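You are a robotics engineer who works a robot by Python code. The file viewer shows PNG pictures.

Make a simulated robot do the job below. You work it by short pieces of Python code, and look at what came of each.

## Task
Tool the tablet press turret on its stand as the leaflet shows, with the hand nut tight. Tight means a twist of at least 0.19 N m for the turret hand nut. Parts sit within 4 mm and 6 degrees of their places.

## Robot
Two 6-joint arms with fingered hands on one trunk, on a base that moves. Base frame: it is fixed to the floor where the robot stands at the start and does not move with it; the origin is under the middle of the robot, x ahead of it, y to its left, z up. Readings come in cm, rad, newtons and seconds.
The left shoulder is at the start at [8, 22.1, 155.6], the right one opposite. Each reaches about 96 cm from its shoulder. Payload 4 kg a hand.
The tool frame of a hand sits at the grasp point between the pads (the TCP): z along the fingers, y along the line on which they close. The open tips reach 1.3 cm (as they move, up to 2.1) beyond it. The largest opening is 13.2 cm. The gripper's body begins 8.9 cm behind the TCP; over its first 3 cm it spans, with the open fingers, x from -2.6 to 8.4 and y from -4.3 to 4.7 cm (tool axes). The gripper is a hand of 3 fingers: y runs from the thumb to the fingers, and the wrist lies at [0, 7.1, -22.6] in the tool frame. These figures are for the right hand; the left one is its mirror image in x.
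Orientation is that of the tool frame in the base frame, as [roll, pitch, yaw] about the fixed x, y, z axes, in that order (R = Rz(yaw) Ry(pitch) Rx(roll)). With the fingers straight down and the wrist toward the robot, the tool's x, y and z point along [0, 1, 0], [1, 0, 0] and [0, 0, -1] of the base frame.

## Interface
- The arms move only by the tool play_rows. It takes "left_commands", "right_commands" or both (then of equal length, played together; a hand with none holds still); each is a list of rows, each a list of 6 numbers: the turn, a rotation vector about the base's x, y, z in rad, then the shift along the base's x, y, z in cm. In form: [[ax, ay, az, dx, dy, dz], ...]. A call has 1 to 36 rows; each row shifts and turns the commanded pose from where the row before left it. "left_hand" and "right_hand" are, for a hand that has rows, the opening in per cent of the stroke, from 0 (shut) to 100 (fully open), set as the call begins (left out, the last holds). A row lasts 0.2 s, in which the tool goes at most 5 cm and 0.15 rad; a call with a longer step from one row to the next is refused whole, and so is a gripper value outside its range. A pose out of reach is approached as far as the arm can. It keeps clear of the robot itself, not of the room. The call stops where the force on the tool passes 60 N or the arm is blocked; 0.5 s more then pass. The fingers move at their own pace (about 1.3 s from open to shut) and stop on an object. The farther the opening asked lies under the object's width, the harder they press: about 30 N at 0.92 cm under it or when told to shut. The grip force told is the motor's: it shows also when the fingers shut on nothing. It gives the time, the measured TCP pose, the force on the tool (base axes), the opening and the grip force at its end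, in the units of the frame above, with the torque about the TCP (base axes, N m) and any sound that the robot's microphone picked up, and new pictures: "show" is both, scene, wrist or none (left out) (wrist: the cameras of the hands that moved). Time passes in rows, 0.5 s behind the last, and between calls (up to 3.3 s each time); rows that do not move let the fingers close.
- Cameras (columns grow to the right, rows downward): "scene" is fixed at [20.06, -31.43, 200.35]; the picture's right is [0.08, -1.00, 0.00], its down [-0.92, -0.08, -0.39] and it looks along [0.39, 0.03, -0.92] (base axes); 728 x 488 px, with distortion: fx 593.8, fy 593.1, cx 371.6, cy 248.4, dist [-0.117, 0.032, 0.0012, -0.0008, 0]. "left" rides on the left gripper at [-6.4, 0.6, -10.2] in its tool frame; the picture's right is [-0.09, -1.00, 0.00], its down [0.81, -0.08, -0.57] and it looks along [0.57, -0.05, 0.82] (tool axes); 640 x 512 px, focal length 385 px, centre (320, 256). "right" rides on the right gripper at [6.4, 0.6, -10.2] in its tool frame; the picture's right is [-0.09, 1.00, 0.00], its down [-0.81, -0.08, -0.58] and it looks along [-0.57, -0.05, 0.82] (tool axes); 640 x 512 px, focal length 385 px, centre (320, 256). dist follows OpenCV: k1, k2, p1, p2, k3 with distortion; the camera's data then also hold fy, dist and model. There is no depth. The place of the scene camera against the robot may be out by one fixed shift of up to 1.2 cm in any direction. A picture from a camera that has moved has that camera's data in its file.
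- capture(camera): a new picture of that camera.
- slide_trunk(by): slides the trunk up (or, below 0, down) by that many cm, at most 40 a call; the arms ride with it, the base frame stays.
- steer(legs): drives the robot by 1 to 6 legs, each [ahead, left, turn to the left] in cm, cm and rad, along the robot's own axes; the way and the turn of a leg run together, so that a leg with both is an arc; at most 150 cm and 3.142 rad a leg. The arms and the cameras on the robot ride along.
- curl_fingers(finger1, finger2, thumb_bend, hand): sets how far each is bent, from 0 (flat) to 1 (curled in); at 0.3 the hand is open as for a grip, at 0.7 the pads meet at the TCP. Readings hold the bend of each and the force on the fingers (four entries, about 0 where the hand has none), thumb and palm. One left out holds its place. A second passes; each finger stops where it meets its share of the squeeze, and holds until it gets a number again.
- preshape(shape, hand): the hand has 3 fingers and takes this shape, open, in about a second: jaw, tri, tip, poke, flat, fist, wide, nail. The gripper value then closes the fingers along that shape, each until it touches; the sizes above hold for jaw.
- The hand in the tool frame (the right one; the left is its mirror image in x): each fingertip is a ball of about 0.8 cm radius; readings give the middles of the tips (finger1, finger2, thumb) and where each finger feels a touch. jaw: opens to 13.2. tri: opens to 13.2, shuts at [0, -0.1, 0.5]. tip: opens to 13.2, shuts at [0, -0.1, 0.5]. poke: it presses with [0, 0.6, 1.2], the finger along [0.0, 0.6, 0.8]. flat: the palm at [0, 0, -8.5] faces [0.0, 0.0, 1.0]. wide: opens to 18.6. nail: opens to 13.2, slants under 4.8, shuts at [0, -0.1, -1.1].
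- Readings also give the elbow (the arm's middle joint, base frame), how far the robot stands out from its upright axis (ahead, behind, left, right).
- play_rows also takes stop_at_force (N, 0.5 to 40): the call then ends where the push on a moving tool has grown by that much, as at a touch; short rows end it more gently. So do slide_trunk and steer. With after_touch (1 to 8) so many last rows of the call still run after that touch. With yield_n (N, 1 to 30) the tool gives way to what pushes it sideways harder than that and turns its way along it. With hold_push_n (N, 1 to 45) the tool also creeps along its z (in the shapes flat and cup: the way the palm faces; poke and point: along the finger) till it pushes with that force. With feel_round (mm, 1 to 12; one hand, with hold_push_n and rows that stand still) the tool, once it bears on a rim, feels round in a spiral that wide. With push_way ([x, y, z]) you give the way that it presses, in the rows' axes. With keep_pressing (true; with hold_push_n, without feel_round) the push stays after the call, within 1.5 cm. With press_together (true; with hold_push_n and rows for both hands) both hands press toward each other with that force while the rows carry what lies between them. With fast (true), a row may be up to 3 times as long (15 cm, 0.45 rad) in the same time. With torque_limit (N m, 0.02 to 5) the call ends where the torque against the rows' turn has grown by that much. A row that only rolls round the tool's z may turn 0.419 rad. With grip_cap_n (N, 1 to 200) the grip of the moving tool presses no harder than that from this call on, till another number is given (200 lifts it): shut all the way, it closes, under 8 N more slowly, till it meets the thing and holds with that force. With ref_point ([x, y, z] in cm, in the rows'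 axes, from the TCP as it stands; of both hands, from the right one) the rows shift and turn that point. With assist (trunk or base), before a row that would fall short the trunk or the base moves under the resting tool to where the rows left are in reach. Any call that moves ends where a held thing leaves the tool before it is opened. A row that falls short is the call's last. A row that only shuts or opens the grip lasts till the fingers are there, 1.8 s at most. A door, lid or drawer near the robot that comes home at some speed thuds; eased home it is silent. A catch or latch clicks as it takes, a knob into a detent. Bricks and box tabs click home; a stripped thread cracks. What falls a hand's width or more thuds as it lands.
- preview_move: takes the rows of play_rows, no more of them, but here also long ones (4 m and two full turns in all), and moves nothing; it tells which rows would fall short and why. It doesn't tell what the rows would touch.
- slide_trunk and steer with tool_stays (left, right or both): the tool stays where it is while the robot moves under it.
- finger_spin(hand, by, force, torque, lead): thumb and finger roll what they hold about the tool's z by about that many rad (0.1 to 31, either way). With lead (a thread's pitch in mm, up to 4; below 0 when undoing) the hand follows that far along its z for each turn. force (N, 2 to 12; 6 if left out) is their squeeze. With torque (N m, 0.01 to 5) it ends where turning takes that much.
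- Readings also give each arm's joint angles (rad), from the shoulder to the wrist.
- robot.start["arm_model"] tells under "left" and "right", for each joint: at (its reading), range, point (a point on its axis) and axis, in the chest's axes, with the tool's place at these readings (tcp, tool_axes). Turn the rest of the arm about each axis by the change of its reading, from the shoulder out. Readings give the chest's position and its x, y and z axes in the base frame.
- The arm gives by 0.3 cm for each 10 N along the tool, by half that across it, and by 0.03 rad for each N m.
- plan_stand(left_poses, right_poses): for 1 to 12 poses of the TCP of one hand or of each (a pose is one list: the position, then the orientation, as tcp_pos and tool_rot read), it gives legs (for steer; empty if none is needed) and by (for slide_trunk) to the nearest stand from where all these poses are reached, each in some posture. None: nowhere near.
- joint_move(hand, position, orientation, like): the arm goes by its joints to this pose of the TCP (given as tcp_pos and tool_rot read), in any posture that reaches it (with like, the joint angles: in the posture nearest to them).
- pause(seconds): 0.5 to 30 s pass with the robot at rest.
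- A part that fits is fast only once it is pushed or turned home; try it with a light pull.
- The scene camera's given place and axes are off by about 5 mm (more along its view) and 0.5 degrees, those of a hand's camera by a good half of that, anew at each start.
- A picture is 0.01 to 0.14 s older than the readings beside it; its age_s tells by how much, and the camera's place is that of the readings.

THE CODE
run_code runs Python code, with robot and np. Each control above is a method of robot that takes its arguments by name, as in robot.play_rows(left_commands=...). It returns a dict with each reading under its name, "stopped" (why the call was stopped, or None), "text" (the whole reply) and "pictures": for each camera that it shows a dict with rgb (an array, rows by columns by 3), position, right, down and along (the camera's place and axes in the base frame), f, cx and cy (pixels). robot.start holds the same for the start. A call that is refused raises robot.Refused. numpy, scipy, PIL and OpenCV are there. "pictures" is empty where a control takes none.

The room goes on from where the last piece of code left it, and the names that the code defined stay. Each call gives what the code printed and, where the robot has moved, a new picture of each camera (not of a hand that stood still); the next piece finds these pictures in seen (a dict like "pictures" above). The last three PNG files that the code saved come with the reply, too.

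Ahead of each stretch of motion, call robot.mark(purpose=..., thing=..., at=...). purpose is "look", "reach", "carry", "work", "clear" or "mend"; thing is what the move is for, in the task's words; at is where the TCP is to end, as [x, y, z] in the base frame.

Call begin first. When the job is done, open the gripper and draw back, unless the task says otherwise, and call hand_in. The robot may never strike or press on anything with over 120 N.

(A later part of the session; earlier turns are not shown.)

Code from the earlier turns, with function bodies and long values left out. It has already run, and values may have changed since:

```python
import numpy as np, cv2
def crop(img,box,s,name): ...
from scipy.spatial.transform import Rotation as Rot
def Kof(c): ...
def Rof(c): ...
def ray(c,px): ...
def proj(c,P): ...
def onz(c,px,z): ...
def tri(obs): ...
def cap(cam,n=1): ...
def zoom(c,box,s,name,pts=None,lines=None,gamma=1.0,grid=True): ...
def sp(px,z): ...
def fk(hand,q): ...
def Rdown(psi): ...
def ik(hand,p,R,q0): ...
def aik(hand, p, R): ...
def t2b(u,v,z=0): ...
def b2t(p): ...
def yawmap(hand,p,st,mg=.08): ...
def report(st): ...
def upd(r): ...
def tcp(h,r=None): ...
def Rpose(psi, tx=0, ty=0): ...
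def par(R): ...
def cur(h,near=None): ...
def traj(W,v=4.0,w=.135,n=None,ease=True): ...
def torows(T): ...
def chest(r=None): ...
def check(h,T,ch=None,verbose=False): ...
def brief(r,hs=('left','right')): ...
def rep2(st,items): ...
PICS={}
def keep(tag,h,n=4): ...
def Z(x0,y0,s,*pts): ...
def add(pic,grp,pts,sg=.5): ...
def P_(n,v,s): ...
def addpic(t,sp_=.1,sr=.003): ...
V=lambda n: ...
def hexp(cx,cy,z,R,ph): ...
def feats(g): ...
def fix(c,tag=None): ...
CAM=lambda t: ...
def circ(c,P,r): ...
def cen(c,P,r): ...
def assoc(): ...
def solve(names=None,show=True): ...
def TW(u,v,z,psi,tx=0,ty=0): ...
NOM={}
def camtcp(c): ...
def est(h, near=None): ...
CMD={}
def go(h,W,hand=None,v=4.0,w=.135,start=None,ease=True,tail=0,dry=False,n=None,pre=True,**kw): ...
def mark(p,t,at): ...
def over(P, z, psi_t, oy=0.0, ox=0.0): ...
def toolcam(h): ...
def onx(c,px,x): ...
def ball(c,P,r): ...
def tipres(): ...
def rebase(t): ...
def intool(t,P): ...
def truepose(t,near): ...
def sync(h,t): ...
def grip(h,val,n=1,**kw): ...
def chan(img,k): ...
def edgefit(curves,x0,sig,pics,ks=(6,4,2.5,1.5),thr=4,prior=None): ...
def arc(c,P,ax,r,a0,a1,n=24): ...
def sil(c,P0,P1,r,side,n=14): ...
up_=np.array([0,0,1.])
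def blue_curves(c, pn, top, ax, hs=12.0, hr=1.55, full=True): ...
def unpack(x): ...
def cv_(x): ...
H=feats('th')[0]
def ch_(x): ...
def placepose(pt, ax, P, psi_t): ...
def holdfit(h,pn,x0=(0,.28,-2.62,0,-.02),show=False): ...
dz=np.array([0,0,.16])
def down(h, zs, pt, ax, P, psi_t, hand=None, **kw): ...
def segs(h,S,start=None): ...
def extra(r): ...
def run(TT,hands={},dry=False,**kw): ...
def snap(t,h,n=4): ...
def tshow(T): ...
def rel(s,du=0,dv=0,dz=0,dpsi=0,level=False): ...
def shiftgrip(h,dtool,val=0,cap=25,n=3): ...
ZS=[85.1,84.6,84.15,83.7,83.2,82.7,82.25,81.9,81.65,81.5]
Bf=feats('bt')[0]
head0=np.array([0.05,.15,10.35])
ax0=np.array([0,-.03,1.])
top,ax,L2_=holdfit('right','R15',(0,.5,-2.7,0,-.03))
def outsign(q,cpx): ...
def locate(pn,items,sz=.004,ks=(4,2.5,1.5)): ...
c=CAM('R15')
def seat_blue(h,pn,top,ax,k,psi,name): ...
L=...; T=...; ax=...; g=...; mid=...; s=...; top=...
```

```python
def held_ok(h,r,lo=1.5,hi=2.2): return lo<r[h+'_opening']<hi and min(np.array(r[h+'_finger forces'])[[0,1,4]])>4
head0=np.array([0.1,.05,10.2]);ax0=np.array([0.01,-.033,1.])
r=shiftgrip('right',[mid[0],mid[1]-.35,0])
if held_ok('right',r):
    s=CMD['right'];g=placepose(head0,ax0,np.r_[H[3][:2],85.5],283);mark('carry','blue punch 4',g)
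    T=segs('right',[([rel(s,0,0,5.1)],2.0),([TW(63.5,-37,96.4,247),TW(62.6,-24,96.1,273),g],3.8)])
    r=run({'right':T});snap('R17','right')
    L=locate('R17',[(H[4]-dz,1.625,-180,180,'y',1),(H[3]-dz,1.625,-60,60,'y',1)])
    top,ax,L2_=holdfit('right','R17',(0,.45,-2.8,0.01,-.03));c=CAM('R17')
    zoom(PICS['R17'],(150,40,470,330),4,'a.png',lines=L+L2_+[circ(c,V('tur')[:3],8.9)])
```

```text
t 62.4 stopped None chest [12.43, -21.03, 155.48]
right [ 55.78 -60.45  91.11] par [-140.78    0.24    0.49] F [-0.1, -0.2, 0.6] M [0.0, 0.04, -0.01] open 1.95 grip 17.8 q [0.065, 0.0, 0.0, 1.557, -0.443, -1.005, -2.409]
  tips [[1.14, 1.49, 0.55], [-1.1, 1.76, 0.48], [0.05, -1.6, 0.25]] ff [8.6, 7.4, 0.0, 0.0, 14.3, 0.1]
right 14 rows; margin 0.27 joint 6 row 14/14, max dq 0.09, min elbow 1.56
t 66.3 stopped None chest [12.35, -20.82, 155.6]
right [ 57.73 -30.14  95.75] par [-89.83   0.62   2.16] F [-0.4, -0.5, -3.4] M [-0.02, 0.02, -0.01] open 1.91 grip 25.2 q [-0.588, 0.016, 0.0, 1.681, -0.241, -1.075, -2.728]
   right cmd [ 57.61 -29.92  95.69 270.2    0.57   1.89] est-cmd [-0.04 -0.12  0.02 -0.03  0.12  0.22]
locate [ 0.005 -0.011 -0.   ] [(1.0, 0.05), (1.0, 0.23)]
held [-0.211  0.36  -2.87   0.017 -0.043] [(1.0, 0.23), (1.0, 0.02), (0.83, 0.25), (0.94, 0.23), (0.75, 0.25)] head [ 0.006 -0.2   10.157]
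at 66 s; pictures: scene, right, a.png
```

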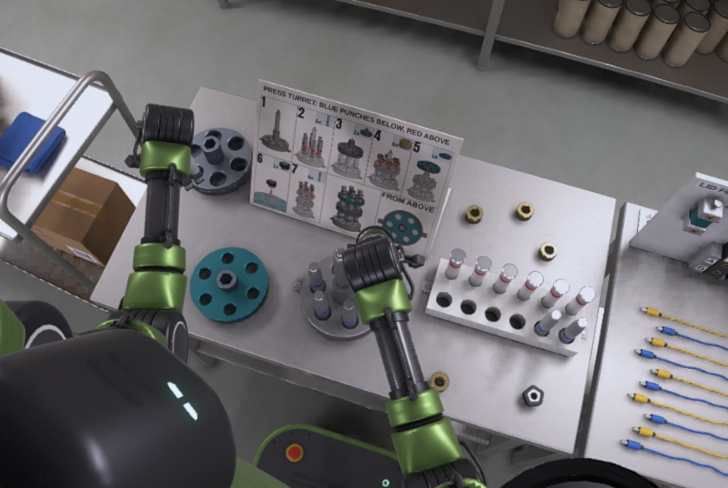

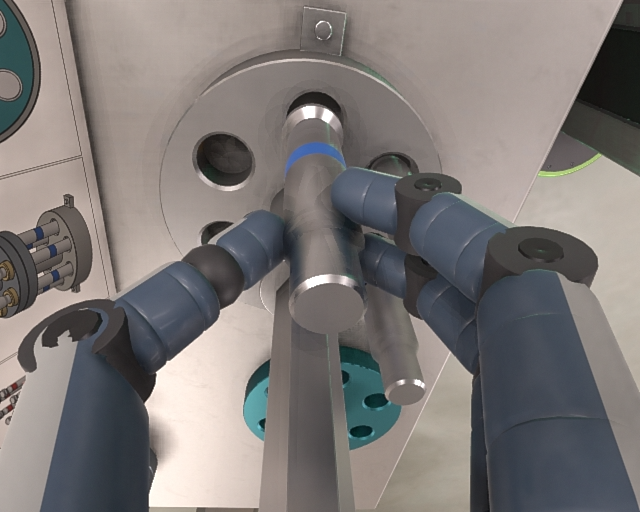

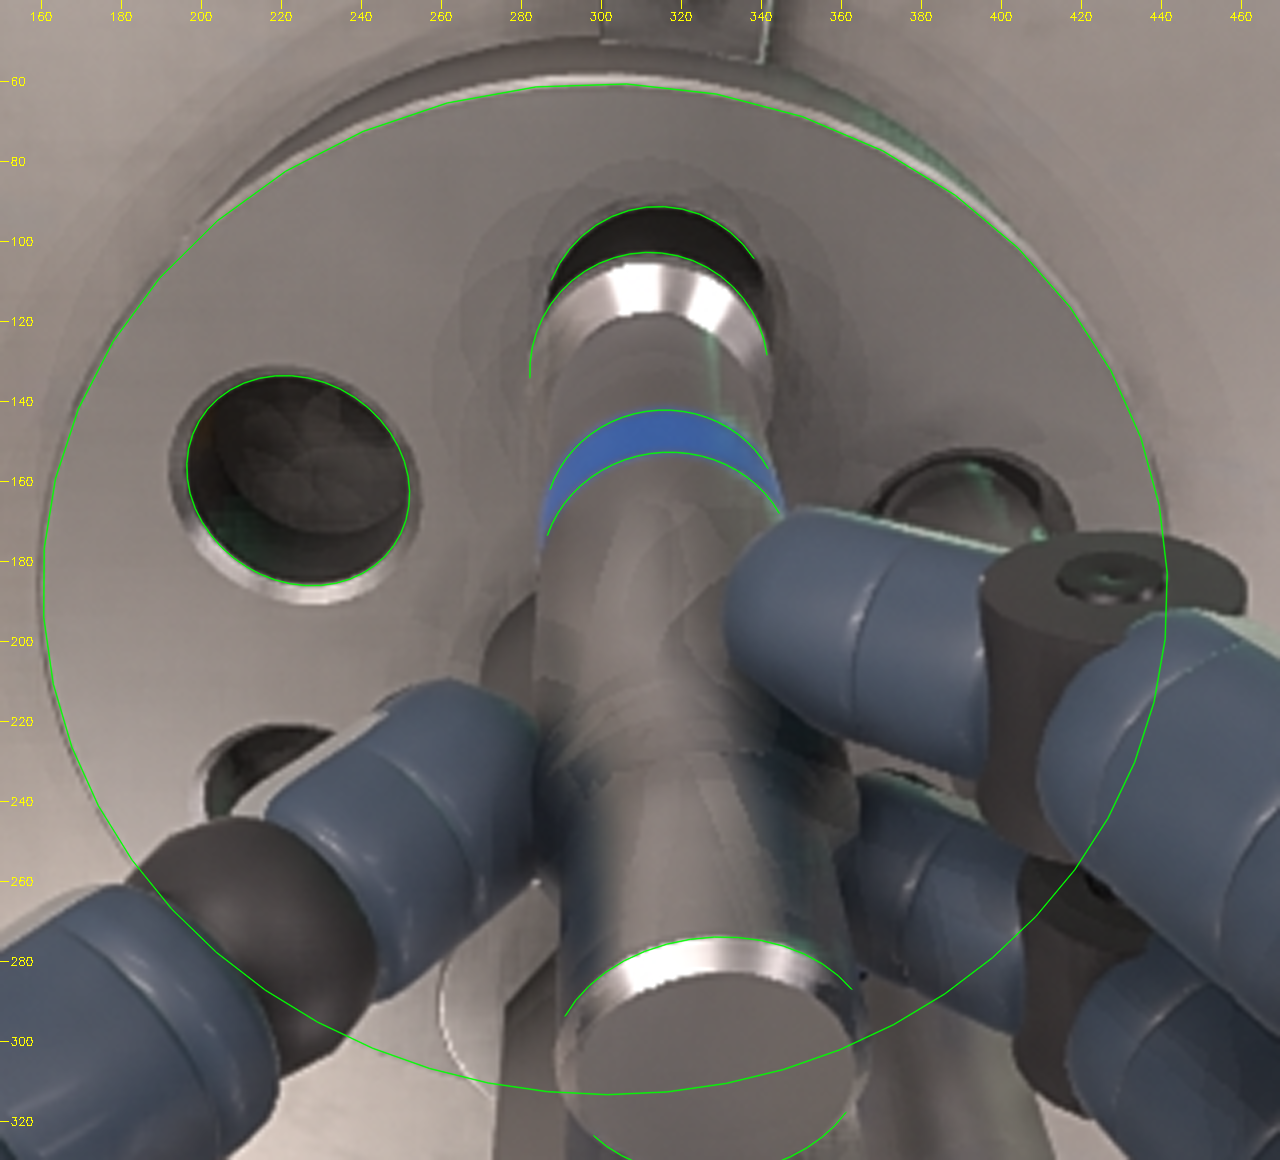

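```python
def qof(h,pose,ch=None):
    cp,cR=ch or chest();return aik(h,cR.T@(np.array(pose[:3])-cp),cR.T@Rpose(*pose[3:]))[0][0]
def jline(h,q0,q1,n=12,ch=None):
    cp,cR=ch or chest()
    for t in np.linspace(0,1,n):
        p,R,pts=fk(h,q0+(q1-q0)*t);p=cp+cR@p;R=cR@R
        print('tcp',b2t(p).round(1),'z',(R[:,2]).round(2),'cam',b2t(p+R@NOM[h][0]).round(1),'wrist',b2t(cp+cR@pts[5]).round(1))
if seat_blue('right','R17',top,ax,3,283,'blue punch 4'):
    s=CMD['right'];a=TW(61.5,-27,101,272);mark('reach','blue punch 5',a)
    r=run({'right':segs('right',[([rel(s,0,-.2,3.4),rel(s,0,-1.5,6,0,True),a],4.2)])})
    b=over(Bf[4],100,305,.3);q0=np.array(r['right_joint angles']);q1=qof('right',b);print(q0,q1);jline('right',q0,q1)
```

```text
sync [-0.03 -0.13  0.02 -0.03  0.12  0.22]
head now [ 57.406 -29.936  85.557] hole [ 57.228 -29.923  83.607]
margin 0.26 joint 6 row 1/10, max dq 0.02, min elbow 1.55
t 68.6 stopped None chest [12.25, -20.93, 155.58]
right [ 57.48 -30.09  91.75] par [-89.83   0.57   2.67] F [0.0, 0.5, -0.3] M [-0.04, -0.03, -0.05] open 1.92 grip 25.3 q [-0.586, 0.019, 0.0, 1.562, -0.255, -0.97, -2.698]
  est-cmd [-0.02  0.01  0.14 -0.02 -0.32  0.04] point at [ 57.2   -29.966  81.642]
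t 70.8 stopped None chest [12.24, -20.93, 155.57]
right [ 57.43 -30.09  91.74] par [-89.77   0.56   2.56] F [0.3, -0.2, 0.0] M [0.03, -0.02, 0.01] open 3.52 grip 0.0 q [-0.586, 0.021, 0.0, 1.562, -0.255, -0.974, -2.698]
  tips [[1.18, 2.65, 0.54], [-1.22, 2.55, 0.49], [-0.06, -2.52, 0.42]] ff [0.1, 0.1, 0.0, 0.0, 0.0, 0.0]
right 6 rows; margin 0.21 joint 6 row 3/6, max dq 0.12, min elbow 1.55
t 72.4 stopped None chest [12.2, -20.97, 155.57]
right [ 53.98 -40.13 100.93] par [-100.84   -0.18   -0.  ] F [0.3, -0.3, 0.2] M [0.01, -0.02, 0.02] open 3.53 grip 0.1 q [-0.394, -0.141, 0.0, 1.988, -0.251, -1.189, -2.768]
   right cmd [ 53.99 -39.95 101.   259.2    0.     0.  ] est-cmd [ 0.   -0.13 -0.08  0.02 -0.19 -0.06]
[-0.394 -0.141  0.     1.988 -0.251 -1.189 -2.768] [ 0.398  0.079  0.     1.718  0.585 -1.408  2.154]
tcp [ 61.3 -27.  101.1] z [ 0.   -0.01 -1.  ] cam [ 60.9 -33.4 111.4] wrist [ 54.1 -27.1 123.6]
tcp [ 62.6 -24.1 101.4] z [ 0.09  0.32 -0.94] cam [ 59.6 -32.8 109.1] wrist [ 55.7 -29.1 123.5]
tcp [ 65.7 -22.3 103.1] z [ 0.28  0.54 -0.79] cam [ 59.3 -31.2 108.1] wrist [ 57.1 -31.2 123.3]
tcp [ 69.9 -22.7 105.5] z [ 0.53  0.6  -0.6 ] cam [ 60.4 -29.5 108.5] wrist [ 58.4 -33.4 123.2]
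tcp [ 74.3 -25.7 107.6] z [ 0.76  0.48 -0.43] cam [ 62.9 -28.7 109.9] wrist [ 59.5 -35.8 123. ]
tcp [ 77.9 -30.8 108.9] z [ 0.92  0.23 -0.33] cam [ 66.3 -29.5 111.8] wrist [ 60.5 -38.3 122.9]
tcp [ 79.9 -37.1 108.8] z [ 0.94 -0.08 -0.33] cam [ 70.  -32.3 113.7] wrist [ 61.3 -41.  122.8]
tcp [ 79.7 -43.5 107.3] z [ 0.83 -0.34 -0.43] cam [ 73.1 -36.9 114.9] wrist [ 61.8 -43.7 122.8]
tcp [ 77.7 -48.6 104.9] z [ 0.62 -0.5  -0.61] cam [ 74.8 -42.6 115. ] wrist [ 62.2 -46.6 122.7]
tcp [ 74.4 -51.7 102.4] z [ 0.37 -0.48 -0.8 ] cam [ 75.  -48.4 114. ] wrist [ 62.3 -49.5 122.6]
tcp [ 70.7 -52.5 100.5] z [ 0.14 -0.3  -0.94] cam [ 73.5 -53.4 112.2] wrist [ 62.3 -52.4 122.6]
tcp [ 67.7 -51.4 100. ] z [-0. -0. -1.] cam [ 70.9 -57.  110.2] wrist [ 61.9 -55.4 122.6]
at 72 s; pictures: scene, right
```

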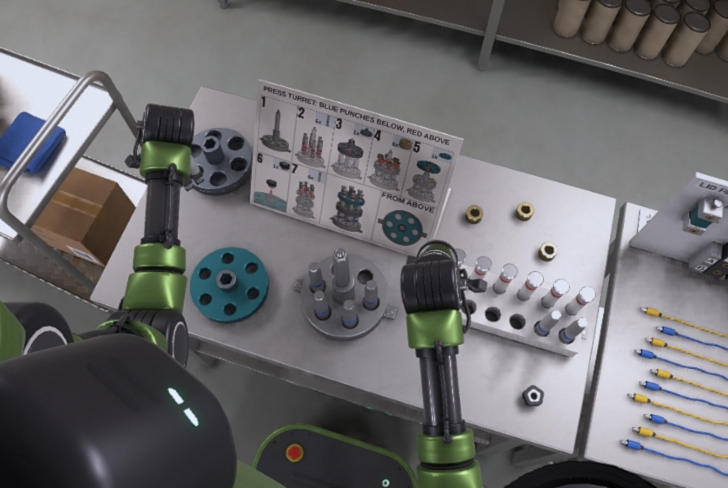

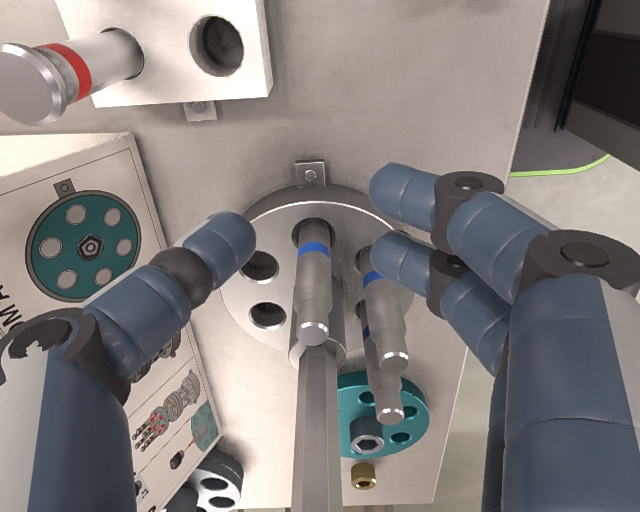

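```python
def jmove(h,pose,like=None):
    like=qof(h,pose) if like is None else like
    r=upd(robot.joint_move(hand=h,position=list(map(float,pose[:3])),orientation=list(map(float,Rot.from_matrix(Rpose(*pose[3:])).as_euler('xyz'))),like=list(map(float,like))))
    brief(r,(h,));e=est(h,pose[3]);print('  est-cmd',(e-pose).round(2));CMD[h]=(np.array(pose)+e)/2 if not r['stopped'] else e;extra(r);return r
g=over(Bf[4],91.15,305,.3);mark('reach','blue punch 5',g)
r=jmove('right',b,q1)
snap('R18','right')
L=locate('R18',[(Bf[4]-[0,0,.07],.99,-180,180,'y'),(np.r_[Bf[4][:2],85.61],1.24,-60,60,'b'),(np.r_[Bf[4][:2],86.77],1.24,-60,60,'b')])
zoom(PICS['R18'],(150,40,470,330),4,'a.png',lines=L)
if not r['stopped'] and np.abs(V('p_R18')[:2]).max()<.3:
    sync('right','R18');r=run({'right':segs('right',[([over(Bf[4],97,305,.3),g],2.5)])})
    snap('R19','right');top,ax,L=holdfit('right','R19',(0,.3,-2.7,0,0));mid=top+ax*3;print('at tips',mid)
```

```text
t 78.5 stopped None chest [12.28, -20.99, 155.67]
right [ 54.57 -65.04 100.04] par [-67.67  -0.01  -0.29] F [-0.4, -0.5, -0.8] M [0.0, -0.02, 0.01] open 3.53 grip 0.0 q [0.398, 0.066, 0.0, 1.738, 0.586, -1.41, 2.154]
  est-cmd [-0.13  0.03 -0.04  0.09 -0.04 -0.29]
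locate [-0.033 -0.129 -0.001] [(0.84, 0.4), (0.93, 0.4), (1.0, 0.3)]
sync [-0.1  -0.11 -0.02  0.04 -0.02 -0.14]
right 5 rows; margin 0.63 joint 5 row 1/5, max dq 0.07, min elbow 1.46
t 80.5 stopped None chest [12.3, -21.0, 155.67]
right [ 54.9  -65.12  91.08] par [-67.67  -0.01   0.47] F [0.1, -0.4, -0.8] M [0.03, 0.01, -0.01] open 3.53 grip 0.0 q [0.391, 0.075, 0.0, 1.473, 0.616, -1.201, 2.014]
   right cmd [ 54.7  -65.05  91.15 292.2    0.     0.  ] est-cmd [ 0.07  0.02 -0.07  0.09 -0.09  0.37]
held [-0.069  0.383 -2.767  0.007 -0.009] [(1.0, 0.02), (1.0, 0.02), (0.08, 0.73), (0.81, 0.23), (1.0, 0.13)] head [ 0.027  0.264 10.272]
at tips [-0.047  0.356  0.233]
at 81 s; pictures: scene, right, a.png
```

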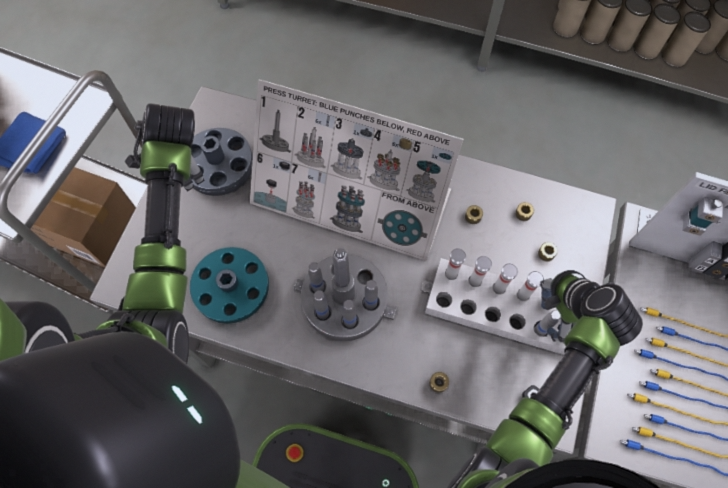

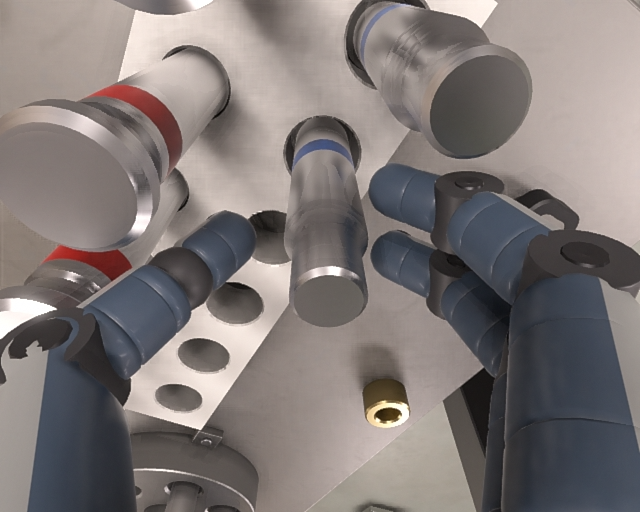

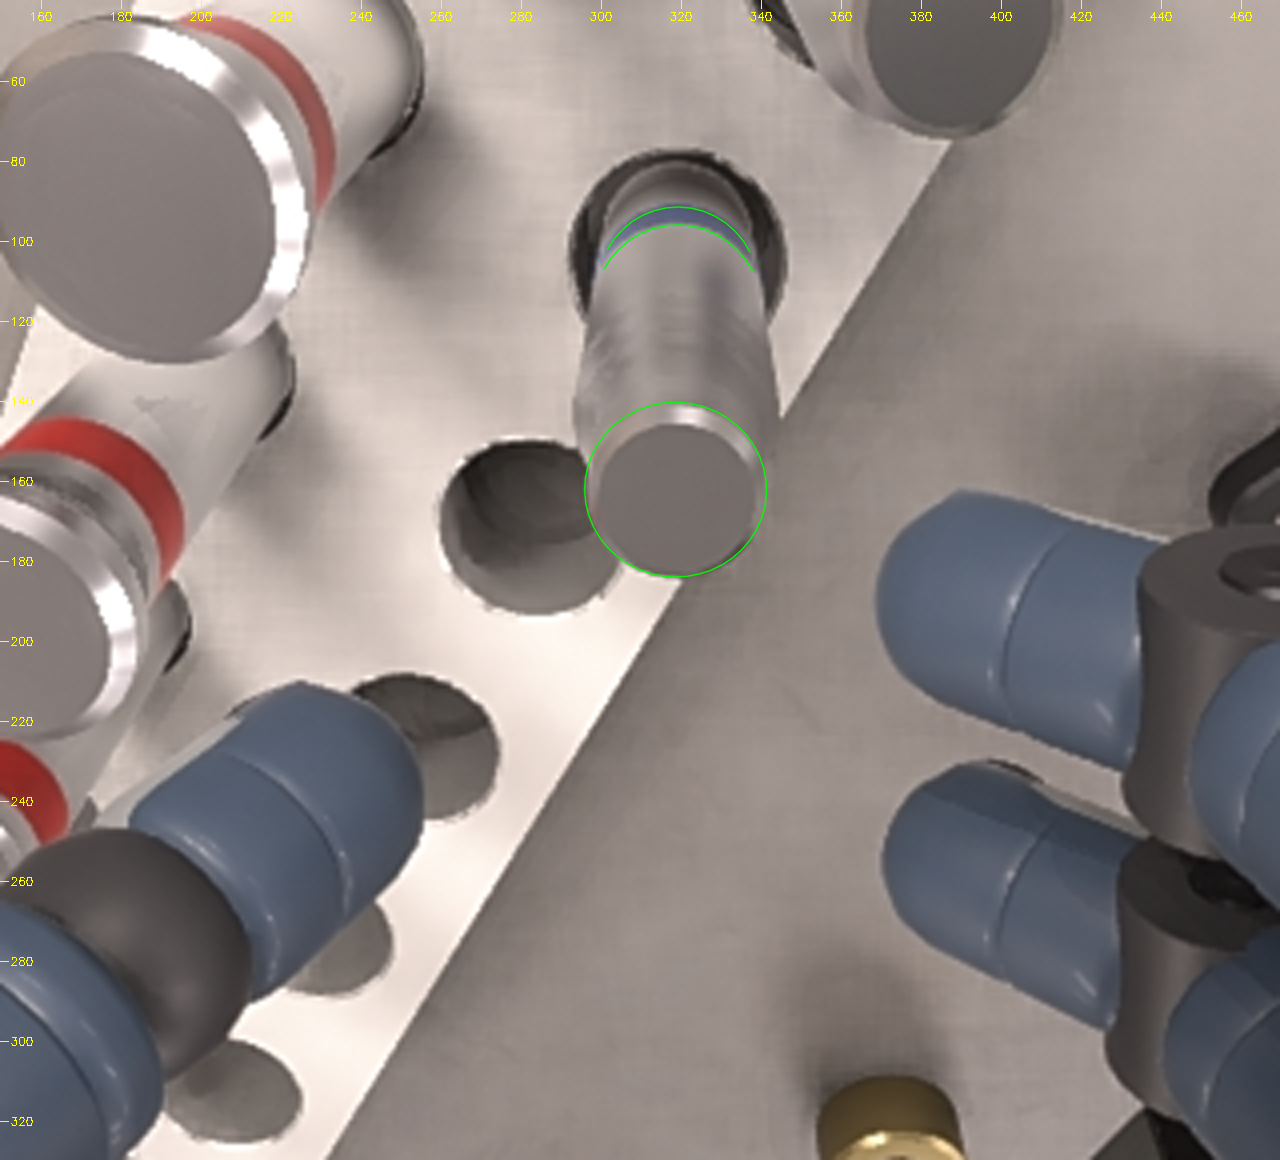

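```python
r=shiftgrip('right',[mid[0]+.03,mid[1]-.35,0])
head0=np.array([0.07,-.05,10.2]);ax0=np.array([0.012,-.036,1.])
if held_ok('right',r):
    s=CMD['right'];g=placepose(head0,ax0,np.r_[H[5][:2],85.5],387);mark('carry','blue punch 5',g)
    T=segs('right',[([rel(s,0,0,5.3)],2.0),([TW(66,-43,97,315),TW(66.3,-30,97,333),TW(70.5,-20,97,352),TW(71,-12,96.7,372),g],3.8)]);tshow(T)
    r=run({'right':T});snap('R20','right')
    L=locate('R20',[(H[4]-dz,1.625,-100,60,'y',1),(H[5]-dz,1.625,-60,60,'y',1)])
    top,ax,L2_=holdfit('right','R20',(0,.45,-2.8,0.01,-.03));c=CAM('R20')
    zoom(PICS['R20'],(150,40,470,330),4,'a.png',lines=L+L2_+[circ(c,V('tur')[:3],8.9),circ(c,H[0],1.8)])
```

```text
t 83.3 stopped None chest [12.31, -21.04, 155.66]
right [ 54.84 -65.05  91.01] par [-67.67  -0.03   0.52] F [-0.3, -0.3, -0.2] M [-0.03, 0.06, 0.02] open 1.79 grip 25.2 q [0.387, 0.073, 0.0, 1.473, 0.613, -1.199, 2.016]
  tips [[1.22, 1.63, 0.54], [-1.18, 1.58, 0.48], [0.04, -1.55, 0.35]] ff [12.1, 11.1, 0.0, 0.0, 21.2, 0.0]
[[ 67.7 -51.3  91.2 305. ]
 [ 67.7 -51.3  92.1 305. ]
 [ 67.7 -51.3  94.1 305. ]
 [ 67.7 -51.3  95.7 305. ]
 [ 67.7 -51.3  96.5 305. ]
 [ 67.3 -49.5  96.6 307. ]
 [ 66.6 -46.   96.9 311.2]
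 [ 65.9 -42.4  97.  315.7]
 [ 65.6 -38.8  97.  320.4]
 [ 65.7 -35.2  97.  325.3]
 [ 66.1 -31.6  97.  330.5]
 [ 66.9 -28.   97.  336.4]
 [ 68.5 -24.8  97.  342.3]
 [ 70.1 -21.5  97.  348.7]
 [ 70.8 -18.2  97.  356.1]
 [ 71.2 -15.2  96.9 363.5]
 [ 71.1 -12.4  96.7 370.9]
 [ 70.   -9.9  96.4 378.3]
 [ 68.4  -8.2  96.  384.1]
 [ 67.3  -7.5  95.7 387. ]]
right 19 rows; margin 0.48 joint 5 row 19/19, max dq 0.11, min elbow 1.11
t 87.7 stopped None chest [12.61, -20.89, 155.6]
right [ 64.27 -21.89  95.75] par [14.17 -2.37  0.58] F [0.9, -0.3, -4.7] M [0.02, 0.01, -0.01] open 1.76 grip 24.9 q [-0.534, 0.436, 0.0, 1.117, 0.66, -1.531, 1.62]
   right cmd [ 64.   -22.21  95.7  374.2   -2.17   0.16] est-cmd [ 0.18  0.35  0.11  0.02 -0.17  0.38]
locate [-0.121 -0.292 -0.   ] [(0.95, 0.63), (0.93, 0.37)]
held [ 0.051  0.337 -2.815  0.004 -0.031] [(1.0, 0.24), (1.0, 0.01), (0.83, 0.25), (0.94, 0.23), (0.88, 0.25)] head [ 0.1   -0.073 10.219]
at 88 s; pictures: scene, right, a.png
```

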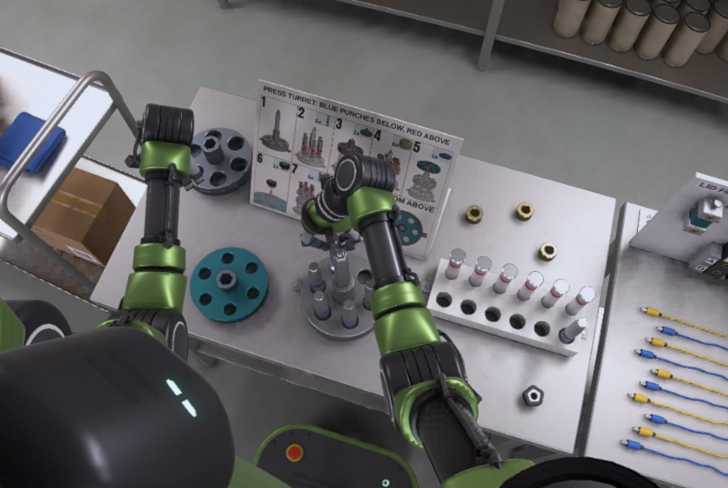

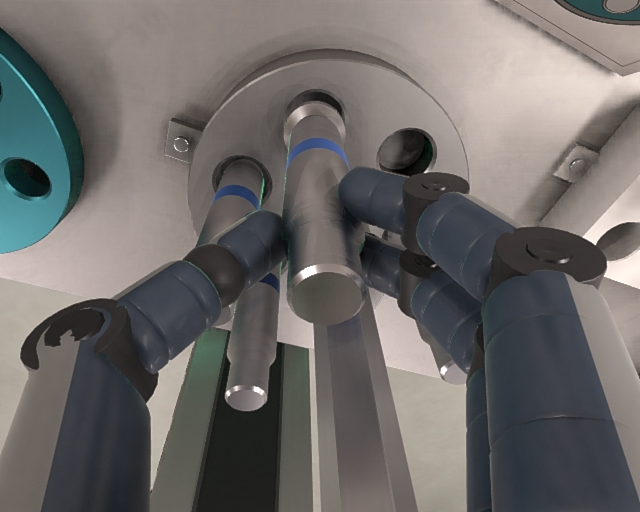

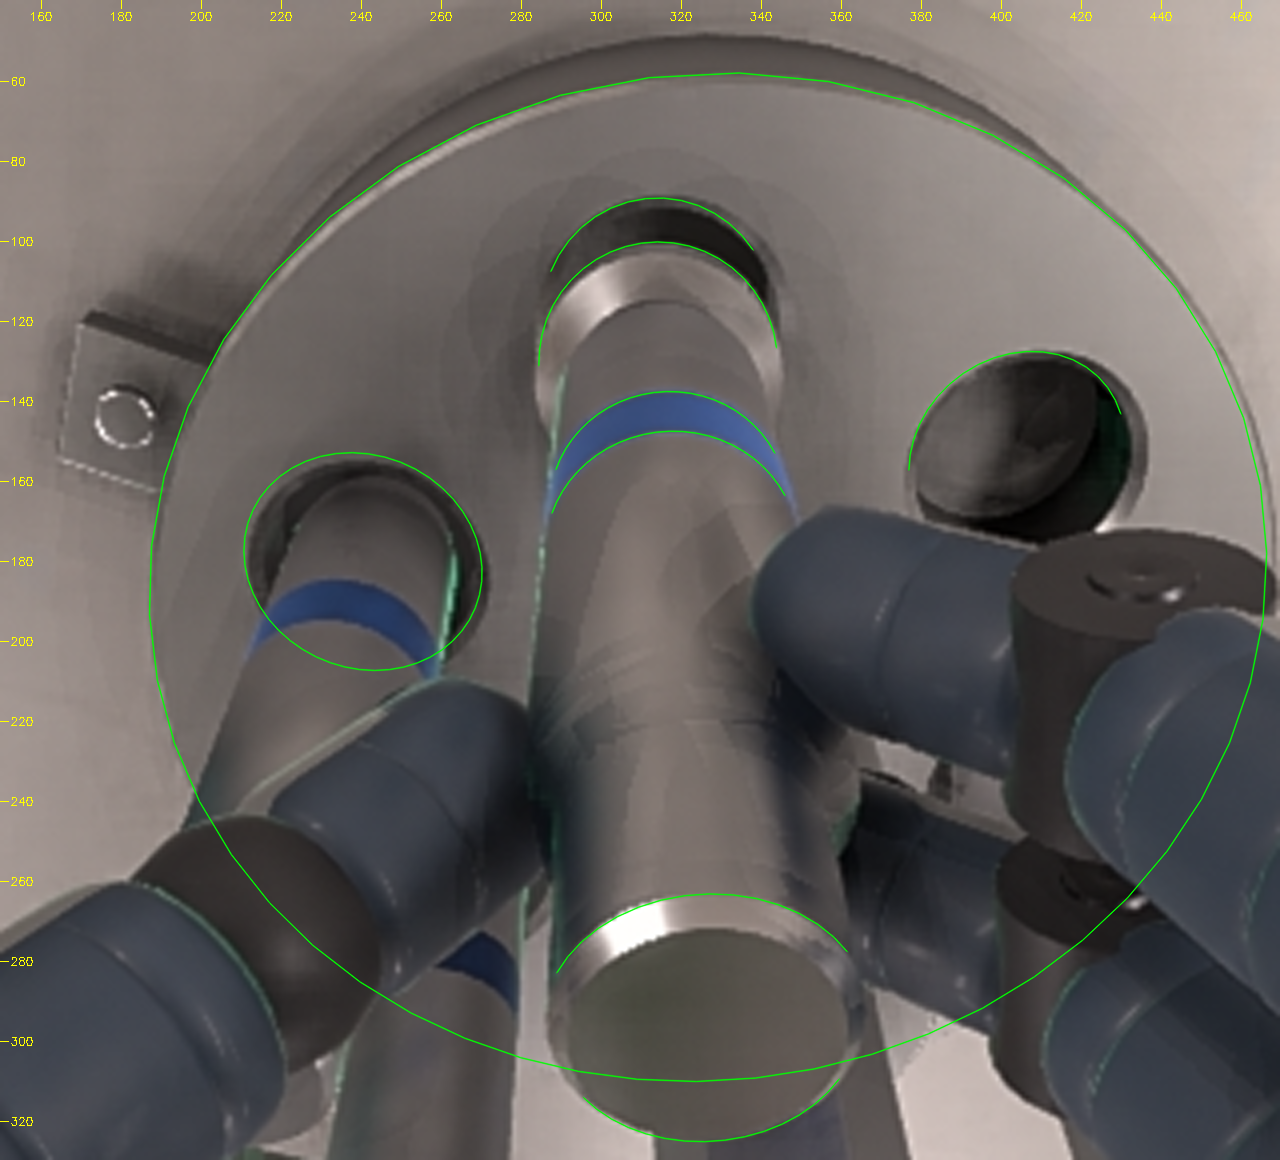

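```python
_chan=chan
def chan(img,k):
    if k=='l': return 50*np.log(img.astype(float).mean(2)+3)
    return _chan(img,k)
def loc_tur(pn,items):
    it=[]
    for k,a0,a1,inner in items:
        if inner: it.append((H[k]-dz,1.625,a0,a1,'l',1))
        it.append((H[k],1.8,a0,a1,'y',1))
    it.append((V('tur')[:3]-[0,0,.1],9.0,-80,80,'y'))
    L=locate(pn,it[:-1],ks=(4,2,1.2));return L+[circ(CAM(pn),V('tur')[:3],8.9)]
L=locate('R20',[(H[4]-dz,1.625,-110,100,'l',1),(H[5]-dz,1.625,-60,60,'l',1)]);print(V('p_R20'))
L=loc_tur('R20',[(4,-110,100,1),(5,-60,60,1),(0,-80,80,0)])
zoom(PICS['R20'],(170,40,480,230),5,'a.png',lines=L+L2_,gamma=.8)
```

```text
locate [-0.044 -0.243  0.   ] [(0.85, 0.55), (0.53, 0.42)]
[-0.044 -0.243  0.     0.     0.     0.   ]
locate [-0.024 -0.176 -0.001] [(0.65, 0.28), (0.88, 0.22), (0.67, 0.28), (1.0, 0.24), (1.0, 0.24)]
at 88 s; pictures: a.png
```

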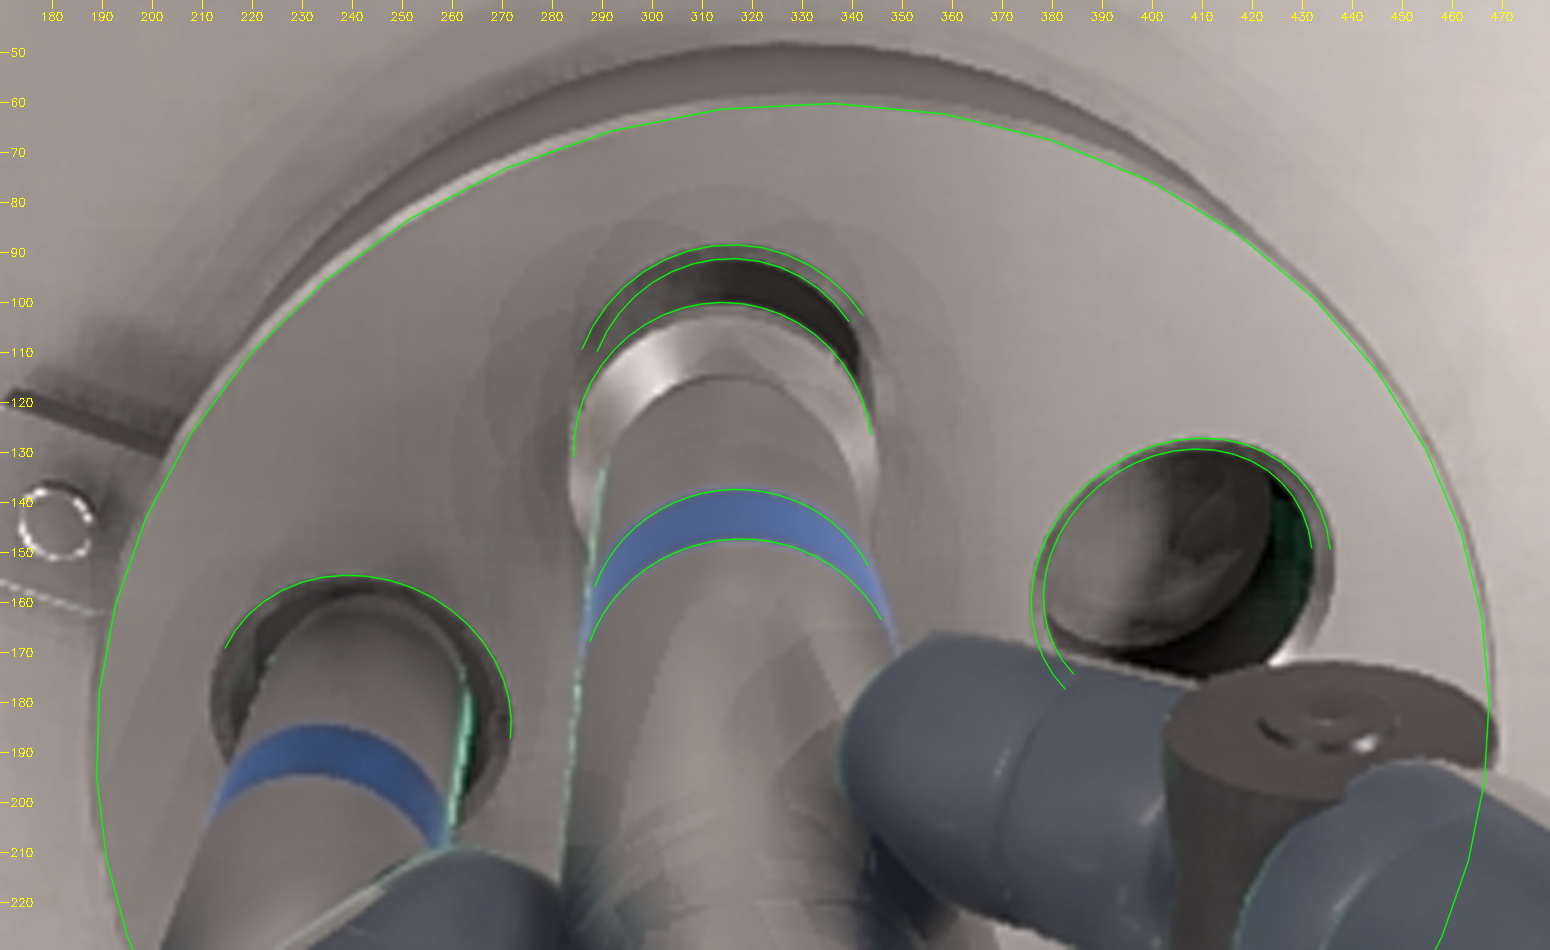

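```python
if seat_blue('right','R20',top,ax,5,387,'blue punch 5'):
    s=CMD['right'];g=over(Bf[5],91.15,305,.3);mark('reach','blue punch 6',g)
    T=segs('right',[([rel(s,.15,.1,3.4),rel(s,1.5,0,6,0,True),TW(71,-15,98,368),TW(70,-30,98,345),over(Bf[5],97,305,.3)],4.4),([g],2.0)])
    r=run({'right':T});snap('R21','right');top,ax,L=holdfit('right','R21',(0,.35,-2.7,0,0));mid=top+ax*3;print('at tips',mid)
```

```text
sync [ 0.16  0.17  0.11  0.02 -0.17  0.38]
head now [ 64.141 -22.363  85.589] hole [ 64.028 -22.535  83.607]
margin 0.49 joint 5 row 1/10, max dq 0.02, min elbow 0.98
t 90.2 stopped None chest [12.47, -20.81, 155.53]
right [ 64.02 -22.2   91.93] par [14.1  -1.83 -0.4 ] F [-0.9, -1.0, -0.9] M [-0.01, 0.05, -0.01] open 1.76 grip 24.6 q [-0.527, 0.438, 0.0, 0.997, 0.67, -1.424, 1.531]
  est-cmd [ 0.08  0.16  0.21 -0.12 -0.04 -0.15] point at [ 64.134 -22.386  81.711]
t 92.0 stopped None chest [12.47, -20.8, 155.53]
right [ 63.89 -22.38  91.7 ] par [14.15 -1.94 -0.43] F [0.6, -0.1, 0.1] M [-0.01, 0.03, -0.01] open 3.65 grip 0.0 q [-0.527, 0.438, 0.0, 0.993, 0.67, -1.422, 1.527]
  tips [[1.14, 2.6, 0.52], [-1.16, 2.57, 0.55], [0.03, -2.66, 0.38]] ff [0.0, 0.1, 0.0, 0.0, 0.1, 0.1]
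right 20 rows; margin 0.43 joint 5 row 2/20, max dq 0.10, min elbow 0.98
t 97.1 stopped None chest [12.34, -20.97, 155.46]
right [ 53.57 -70.11  91.04] par [-68.01  -0.11   0.12] F [0.0, 0.0, -0.1] M [0.03, 0.0, -0.02] open 3.65 grip 0.0 q [0.508, 0.131, 0.0, 1.401, 0.651, -1.25, 1.904]
   right cmd [ 53.56 -70.13  91.15 292.2    0.     0.  ] est-cmd [-0.05  0.05 -0.11 -0.17 -0.11  0.02]
held [-0.024  0.15  -2.845  0.004 -0.005] [(1.0, 0.02), (1.0, 0.01), (0.12, 0.52), (0.81, 0.11), (1.0, 0.2)] head [ 0.034  0.089 10.195]
at tips [-0.011  0.136  0.155]
at 97 s; pictures: scene, right
```

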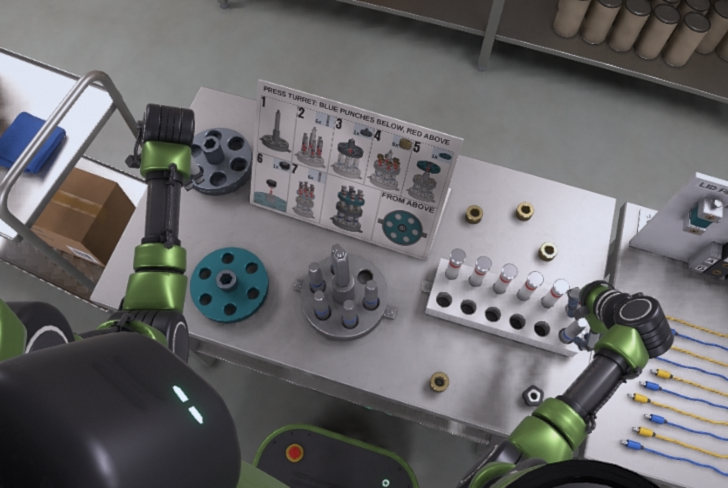

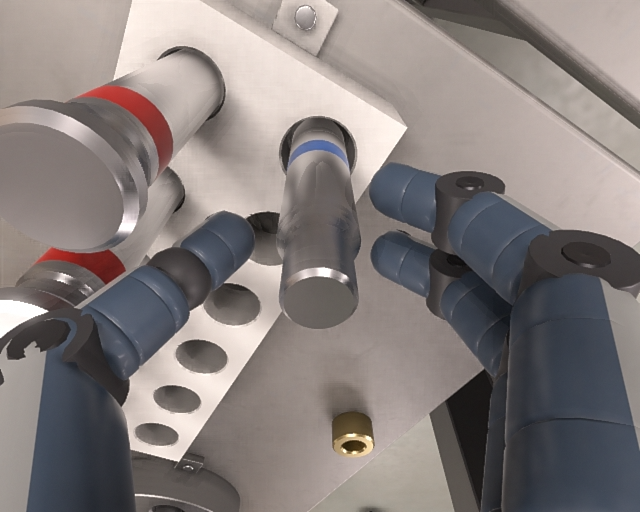

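```python
r=shiftgrip('right',[mid[0]+.02,mid[1]-.32,0])
if held_ok('right',r):
    s=CMD['right'];g=placepose(head0,ax0,np.r_[H[4][:2],85.7],339);mark('carry','blue punch 6',g)
    T=segs('right',[([rel(s,0,0,5.4)],2.0),([TW(66,-46,97,312),TW(66,-31,97,325),TW(69,-20,96.8,336),g],3.8)])
    r=run({'right':T});snap('R22','right')
    L=loc_tur('R22',[(4,-60,60,1),(5,-80,80,0),(3,-60,60,0)])
    top,ax,L2_=holdfit('right','R22',(0,.4,-2.8,0.01,-.03))
    zoom(PICS['R22'],(150,40,470,330),4,'a.png',lines=L+L2_,gamma=.8)
```

```text
t 98.4 stopped None chest [12.35, -21.0, 155.46]
right [ 53.71 -70.11  90.92] par [-68.01  -0.15   0.22] F [-1.3, -0.7, 0.5] M [-0.04, 0.08, -0.01] open 1.87 grip 18.2 q [0.503, 0.133, 0.0, 1.398, 0.649, -1.248, 1.908]
  tips [[1.26, 1.63, 0.47], [-1.15, 1.51, 0.45], [0.01, -1.73, 0.34]] ff [7.7, 7.5, 0.0, 0.1, 13.6, 0.0]
right 18 rows; margin 0.63 joint 5 row 6/18, max dq 0.10, min elbow 1.38
t 103.5 stopped None chest [12.45, -20.96, 155.58]
right [ 63.14 -28.09  95.86] par [-33.69  -1.67   1.39] F [-0.4, -0.1, -5.2] M [0.0, 0.01, -0.02] open 1.91 grip 25.0 q [-0.463, 0.202, 0.0, 1.456, 0.468, -1.178, 2.328]
   right cmd [ 62.98 -27.96  95.9  326.2   -1.33   1.72] est-cmd [ 0.03 -0.11 -0.01 -0.01 -0.31 -0.34]
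locate [-0.141 -0.11  -0.001] [(1.0, 0.07), (1.0, 0.2), (1.0, 0.19), (0.87, 0.3)]
held [ 0.129  0.249 -2.933 -0.017 -0.03 ] [(1.0, 0.26), (1.0, 0.01), (1.0, 0.22), (1.0, 0.06), (0.94, 0.25)] head [-0.099 -0.144 10.099]
at 103 s; pictures: scene, right, a.png
```

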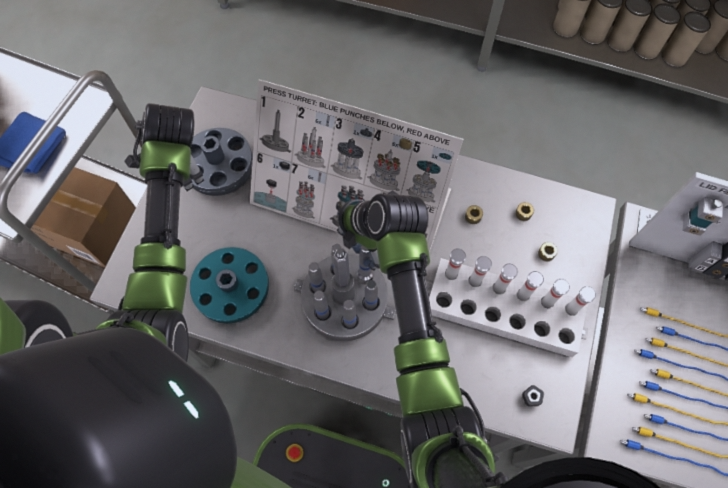

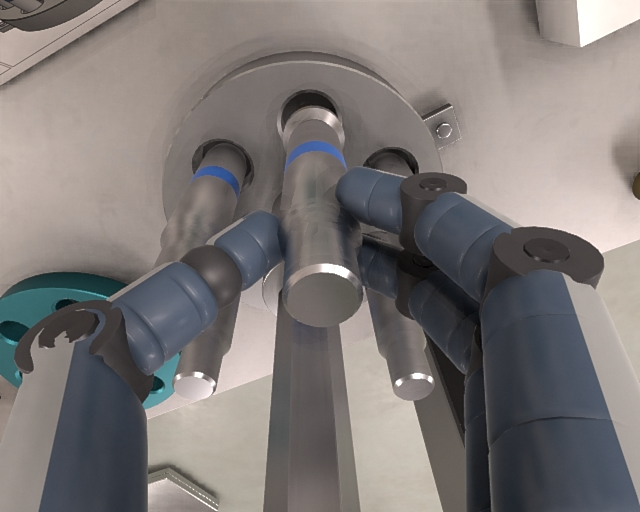

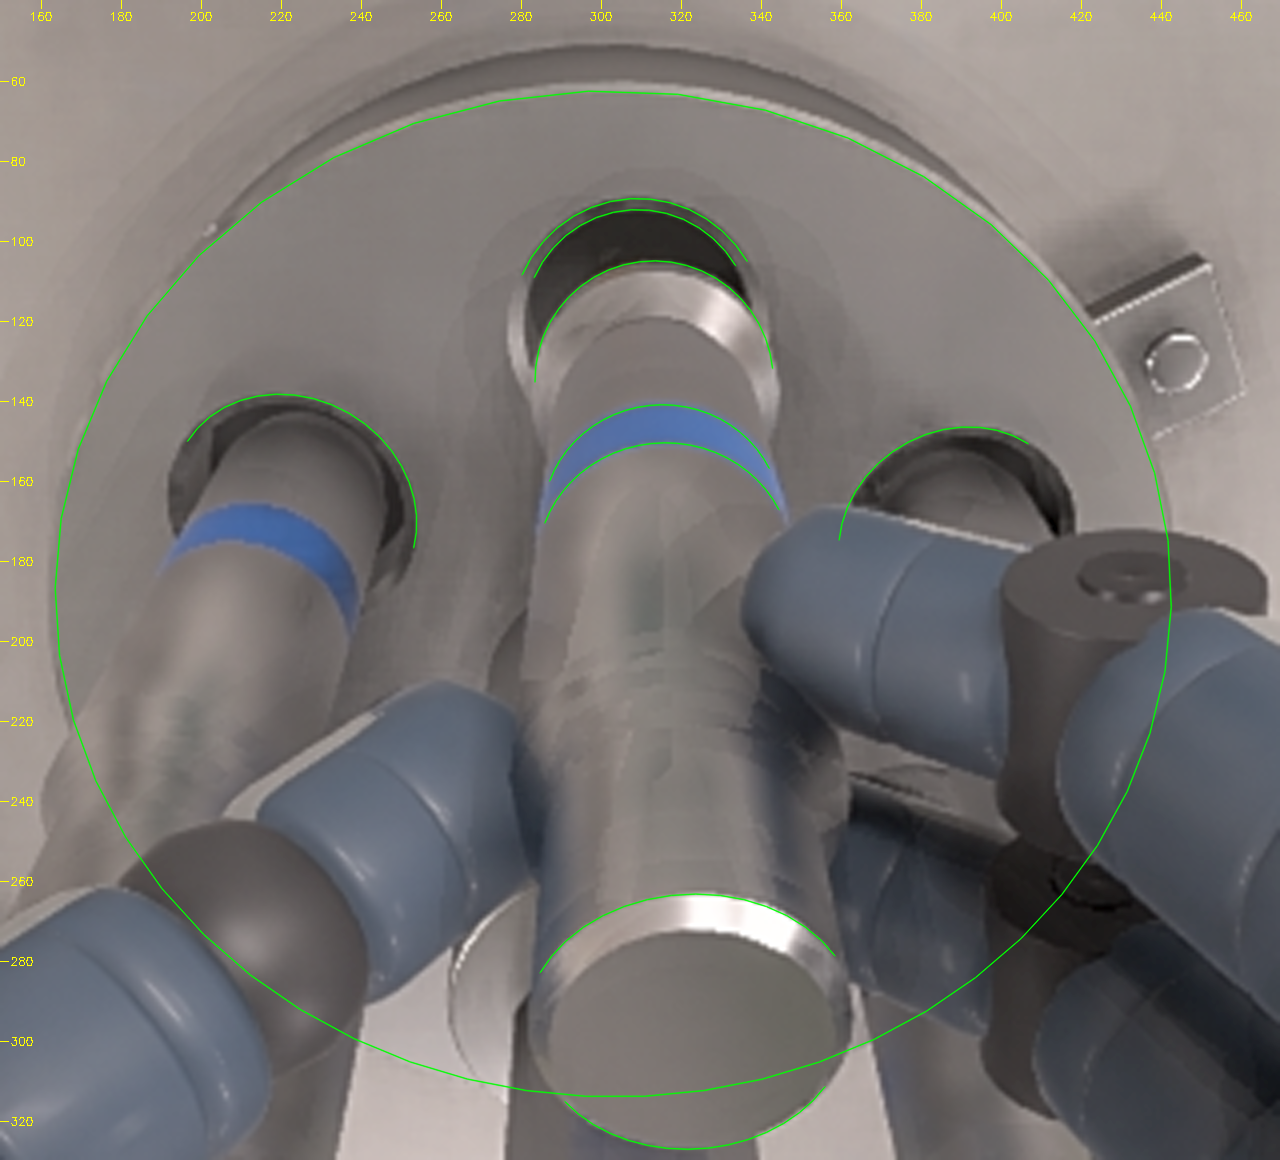

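```python
sync('right','R22');head=top+ax*13.04;s=CMD['right'];print('head now',s[:3]+Rpose(*s[3:])@head,'hole',H[4])
mark('carry','blue punch 6',placepose(head,ax,np.r_[H[4][:2],81.5],339))
r=down('right',[85.4]+ZS,head,ax,H[4],339,stop_at_force=7)
e=est('right');zz=(e[:3]+Rpose(*e[3:])@head)[2]
if zz<81.95:
    mark('clear','blue punch 6',CMD['right']);grip('right',24)
snap('R23','right')
# die table from the left camera and the scene
zoom(PICS['L12'],(320,100,560,320),5,'a.png',gamma=.8)
```

```text
sync [-0.11 -0.22 -0.01 -0.01 -0.31 -0.34]
head now [ 62.624 -28.291  85.784] hole [ 62.761 -28.192  83.607]
margin 0.69 joint 6 row 1/11, max dq 0.03, min elbow 1.33
t 105.9 stopped None chest [12.43, -20.94, 155.59]
right [ 62.95 -27.77  91.75] par [-33.93  -2.12   0.39] F [-0.2, 0.3, -0.9] M [-0.05, 0.0, -0.03] open 1.91 grip 24.7 q [-0.473, 0.204, 0.0, 1.333, 0.48, -1.054, 2.271]
  est-cmd [ 0.15  0.26  0.17 -0.08 -0.04  0.3 ] point at [ 62.859 -27.936  81.675]
t 107.2 stopped None chest [12.41, -20.86, 155.55]
right [ 62.99 -27.83  91.57] par [-33.93  -2.12   0.39] F [-0.2, 0.9, 0.0] M [0.03, 0.0, 0.0] open 3.23 grip 0.1 q [-0.473, 0.206, 0.0, 1.325, 0.483, -1.047, 2.265]
  tips [[1.16, 2.41, 0.52], [-1.21, 2.41, 0.51], [-0.04, -2.41, 0.44]] ff [0.0, 0.1, 0.1, 0.0, 0.1, 0.0]
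at 107 s; pictures: scene, right, a.png
```

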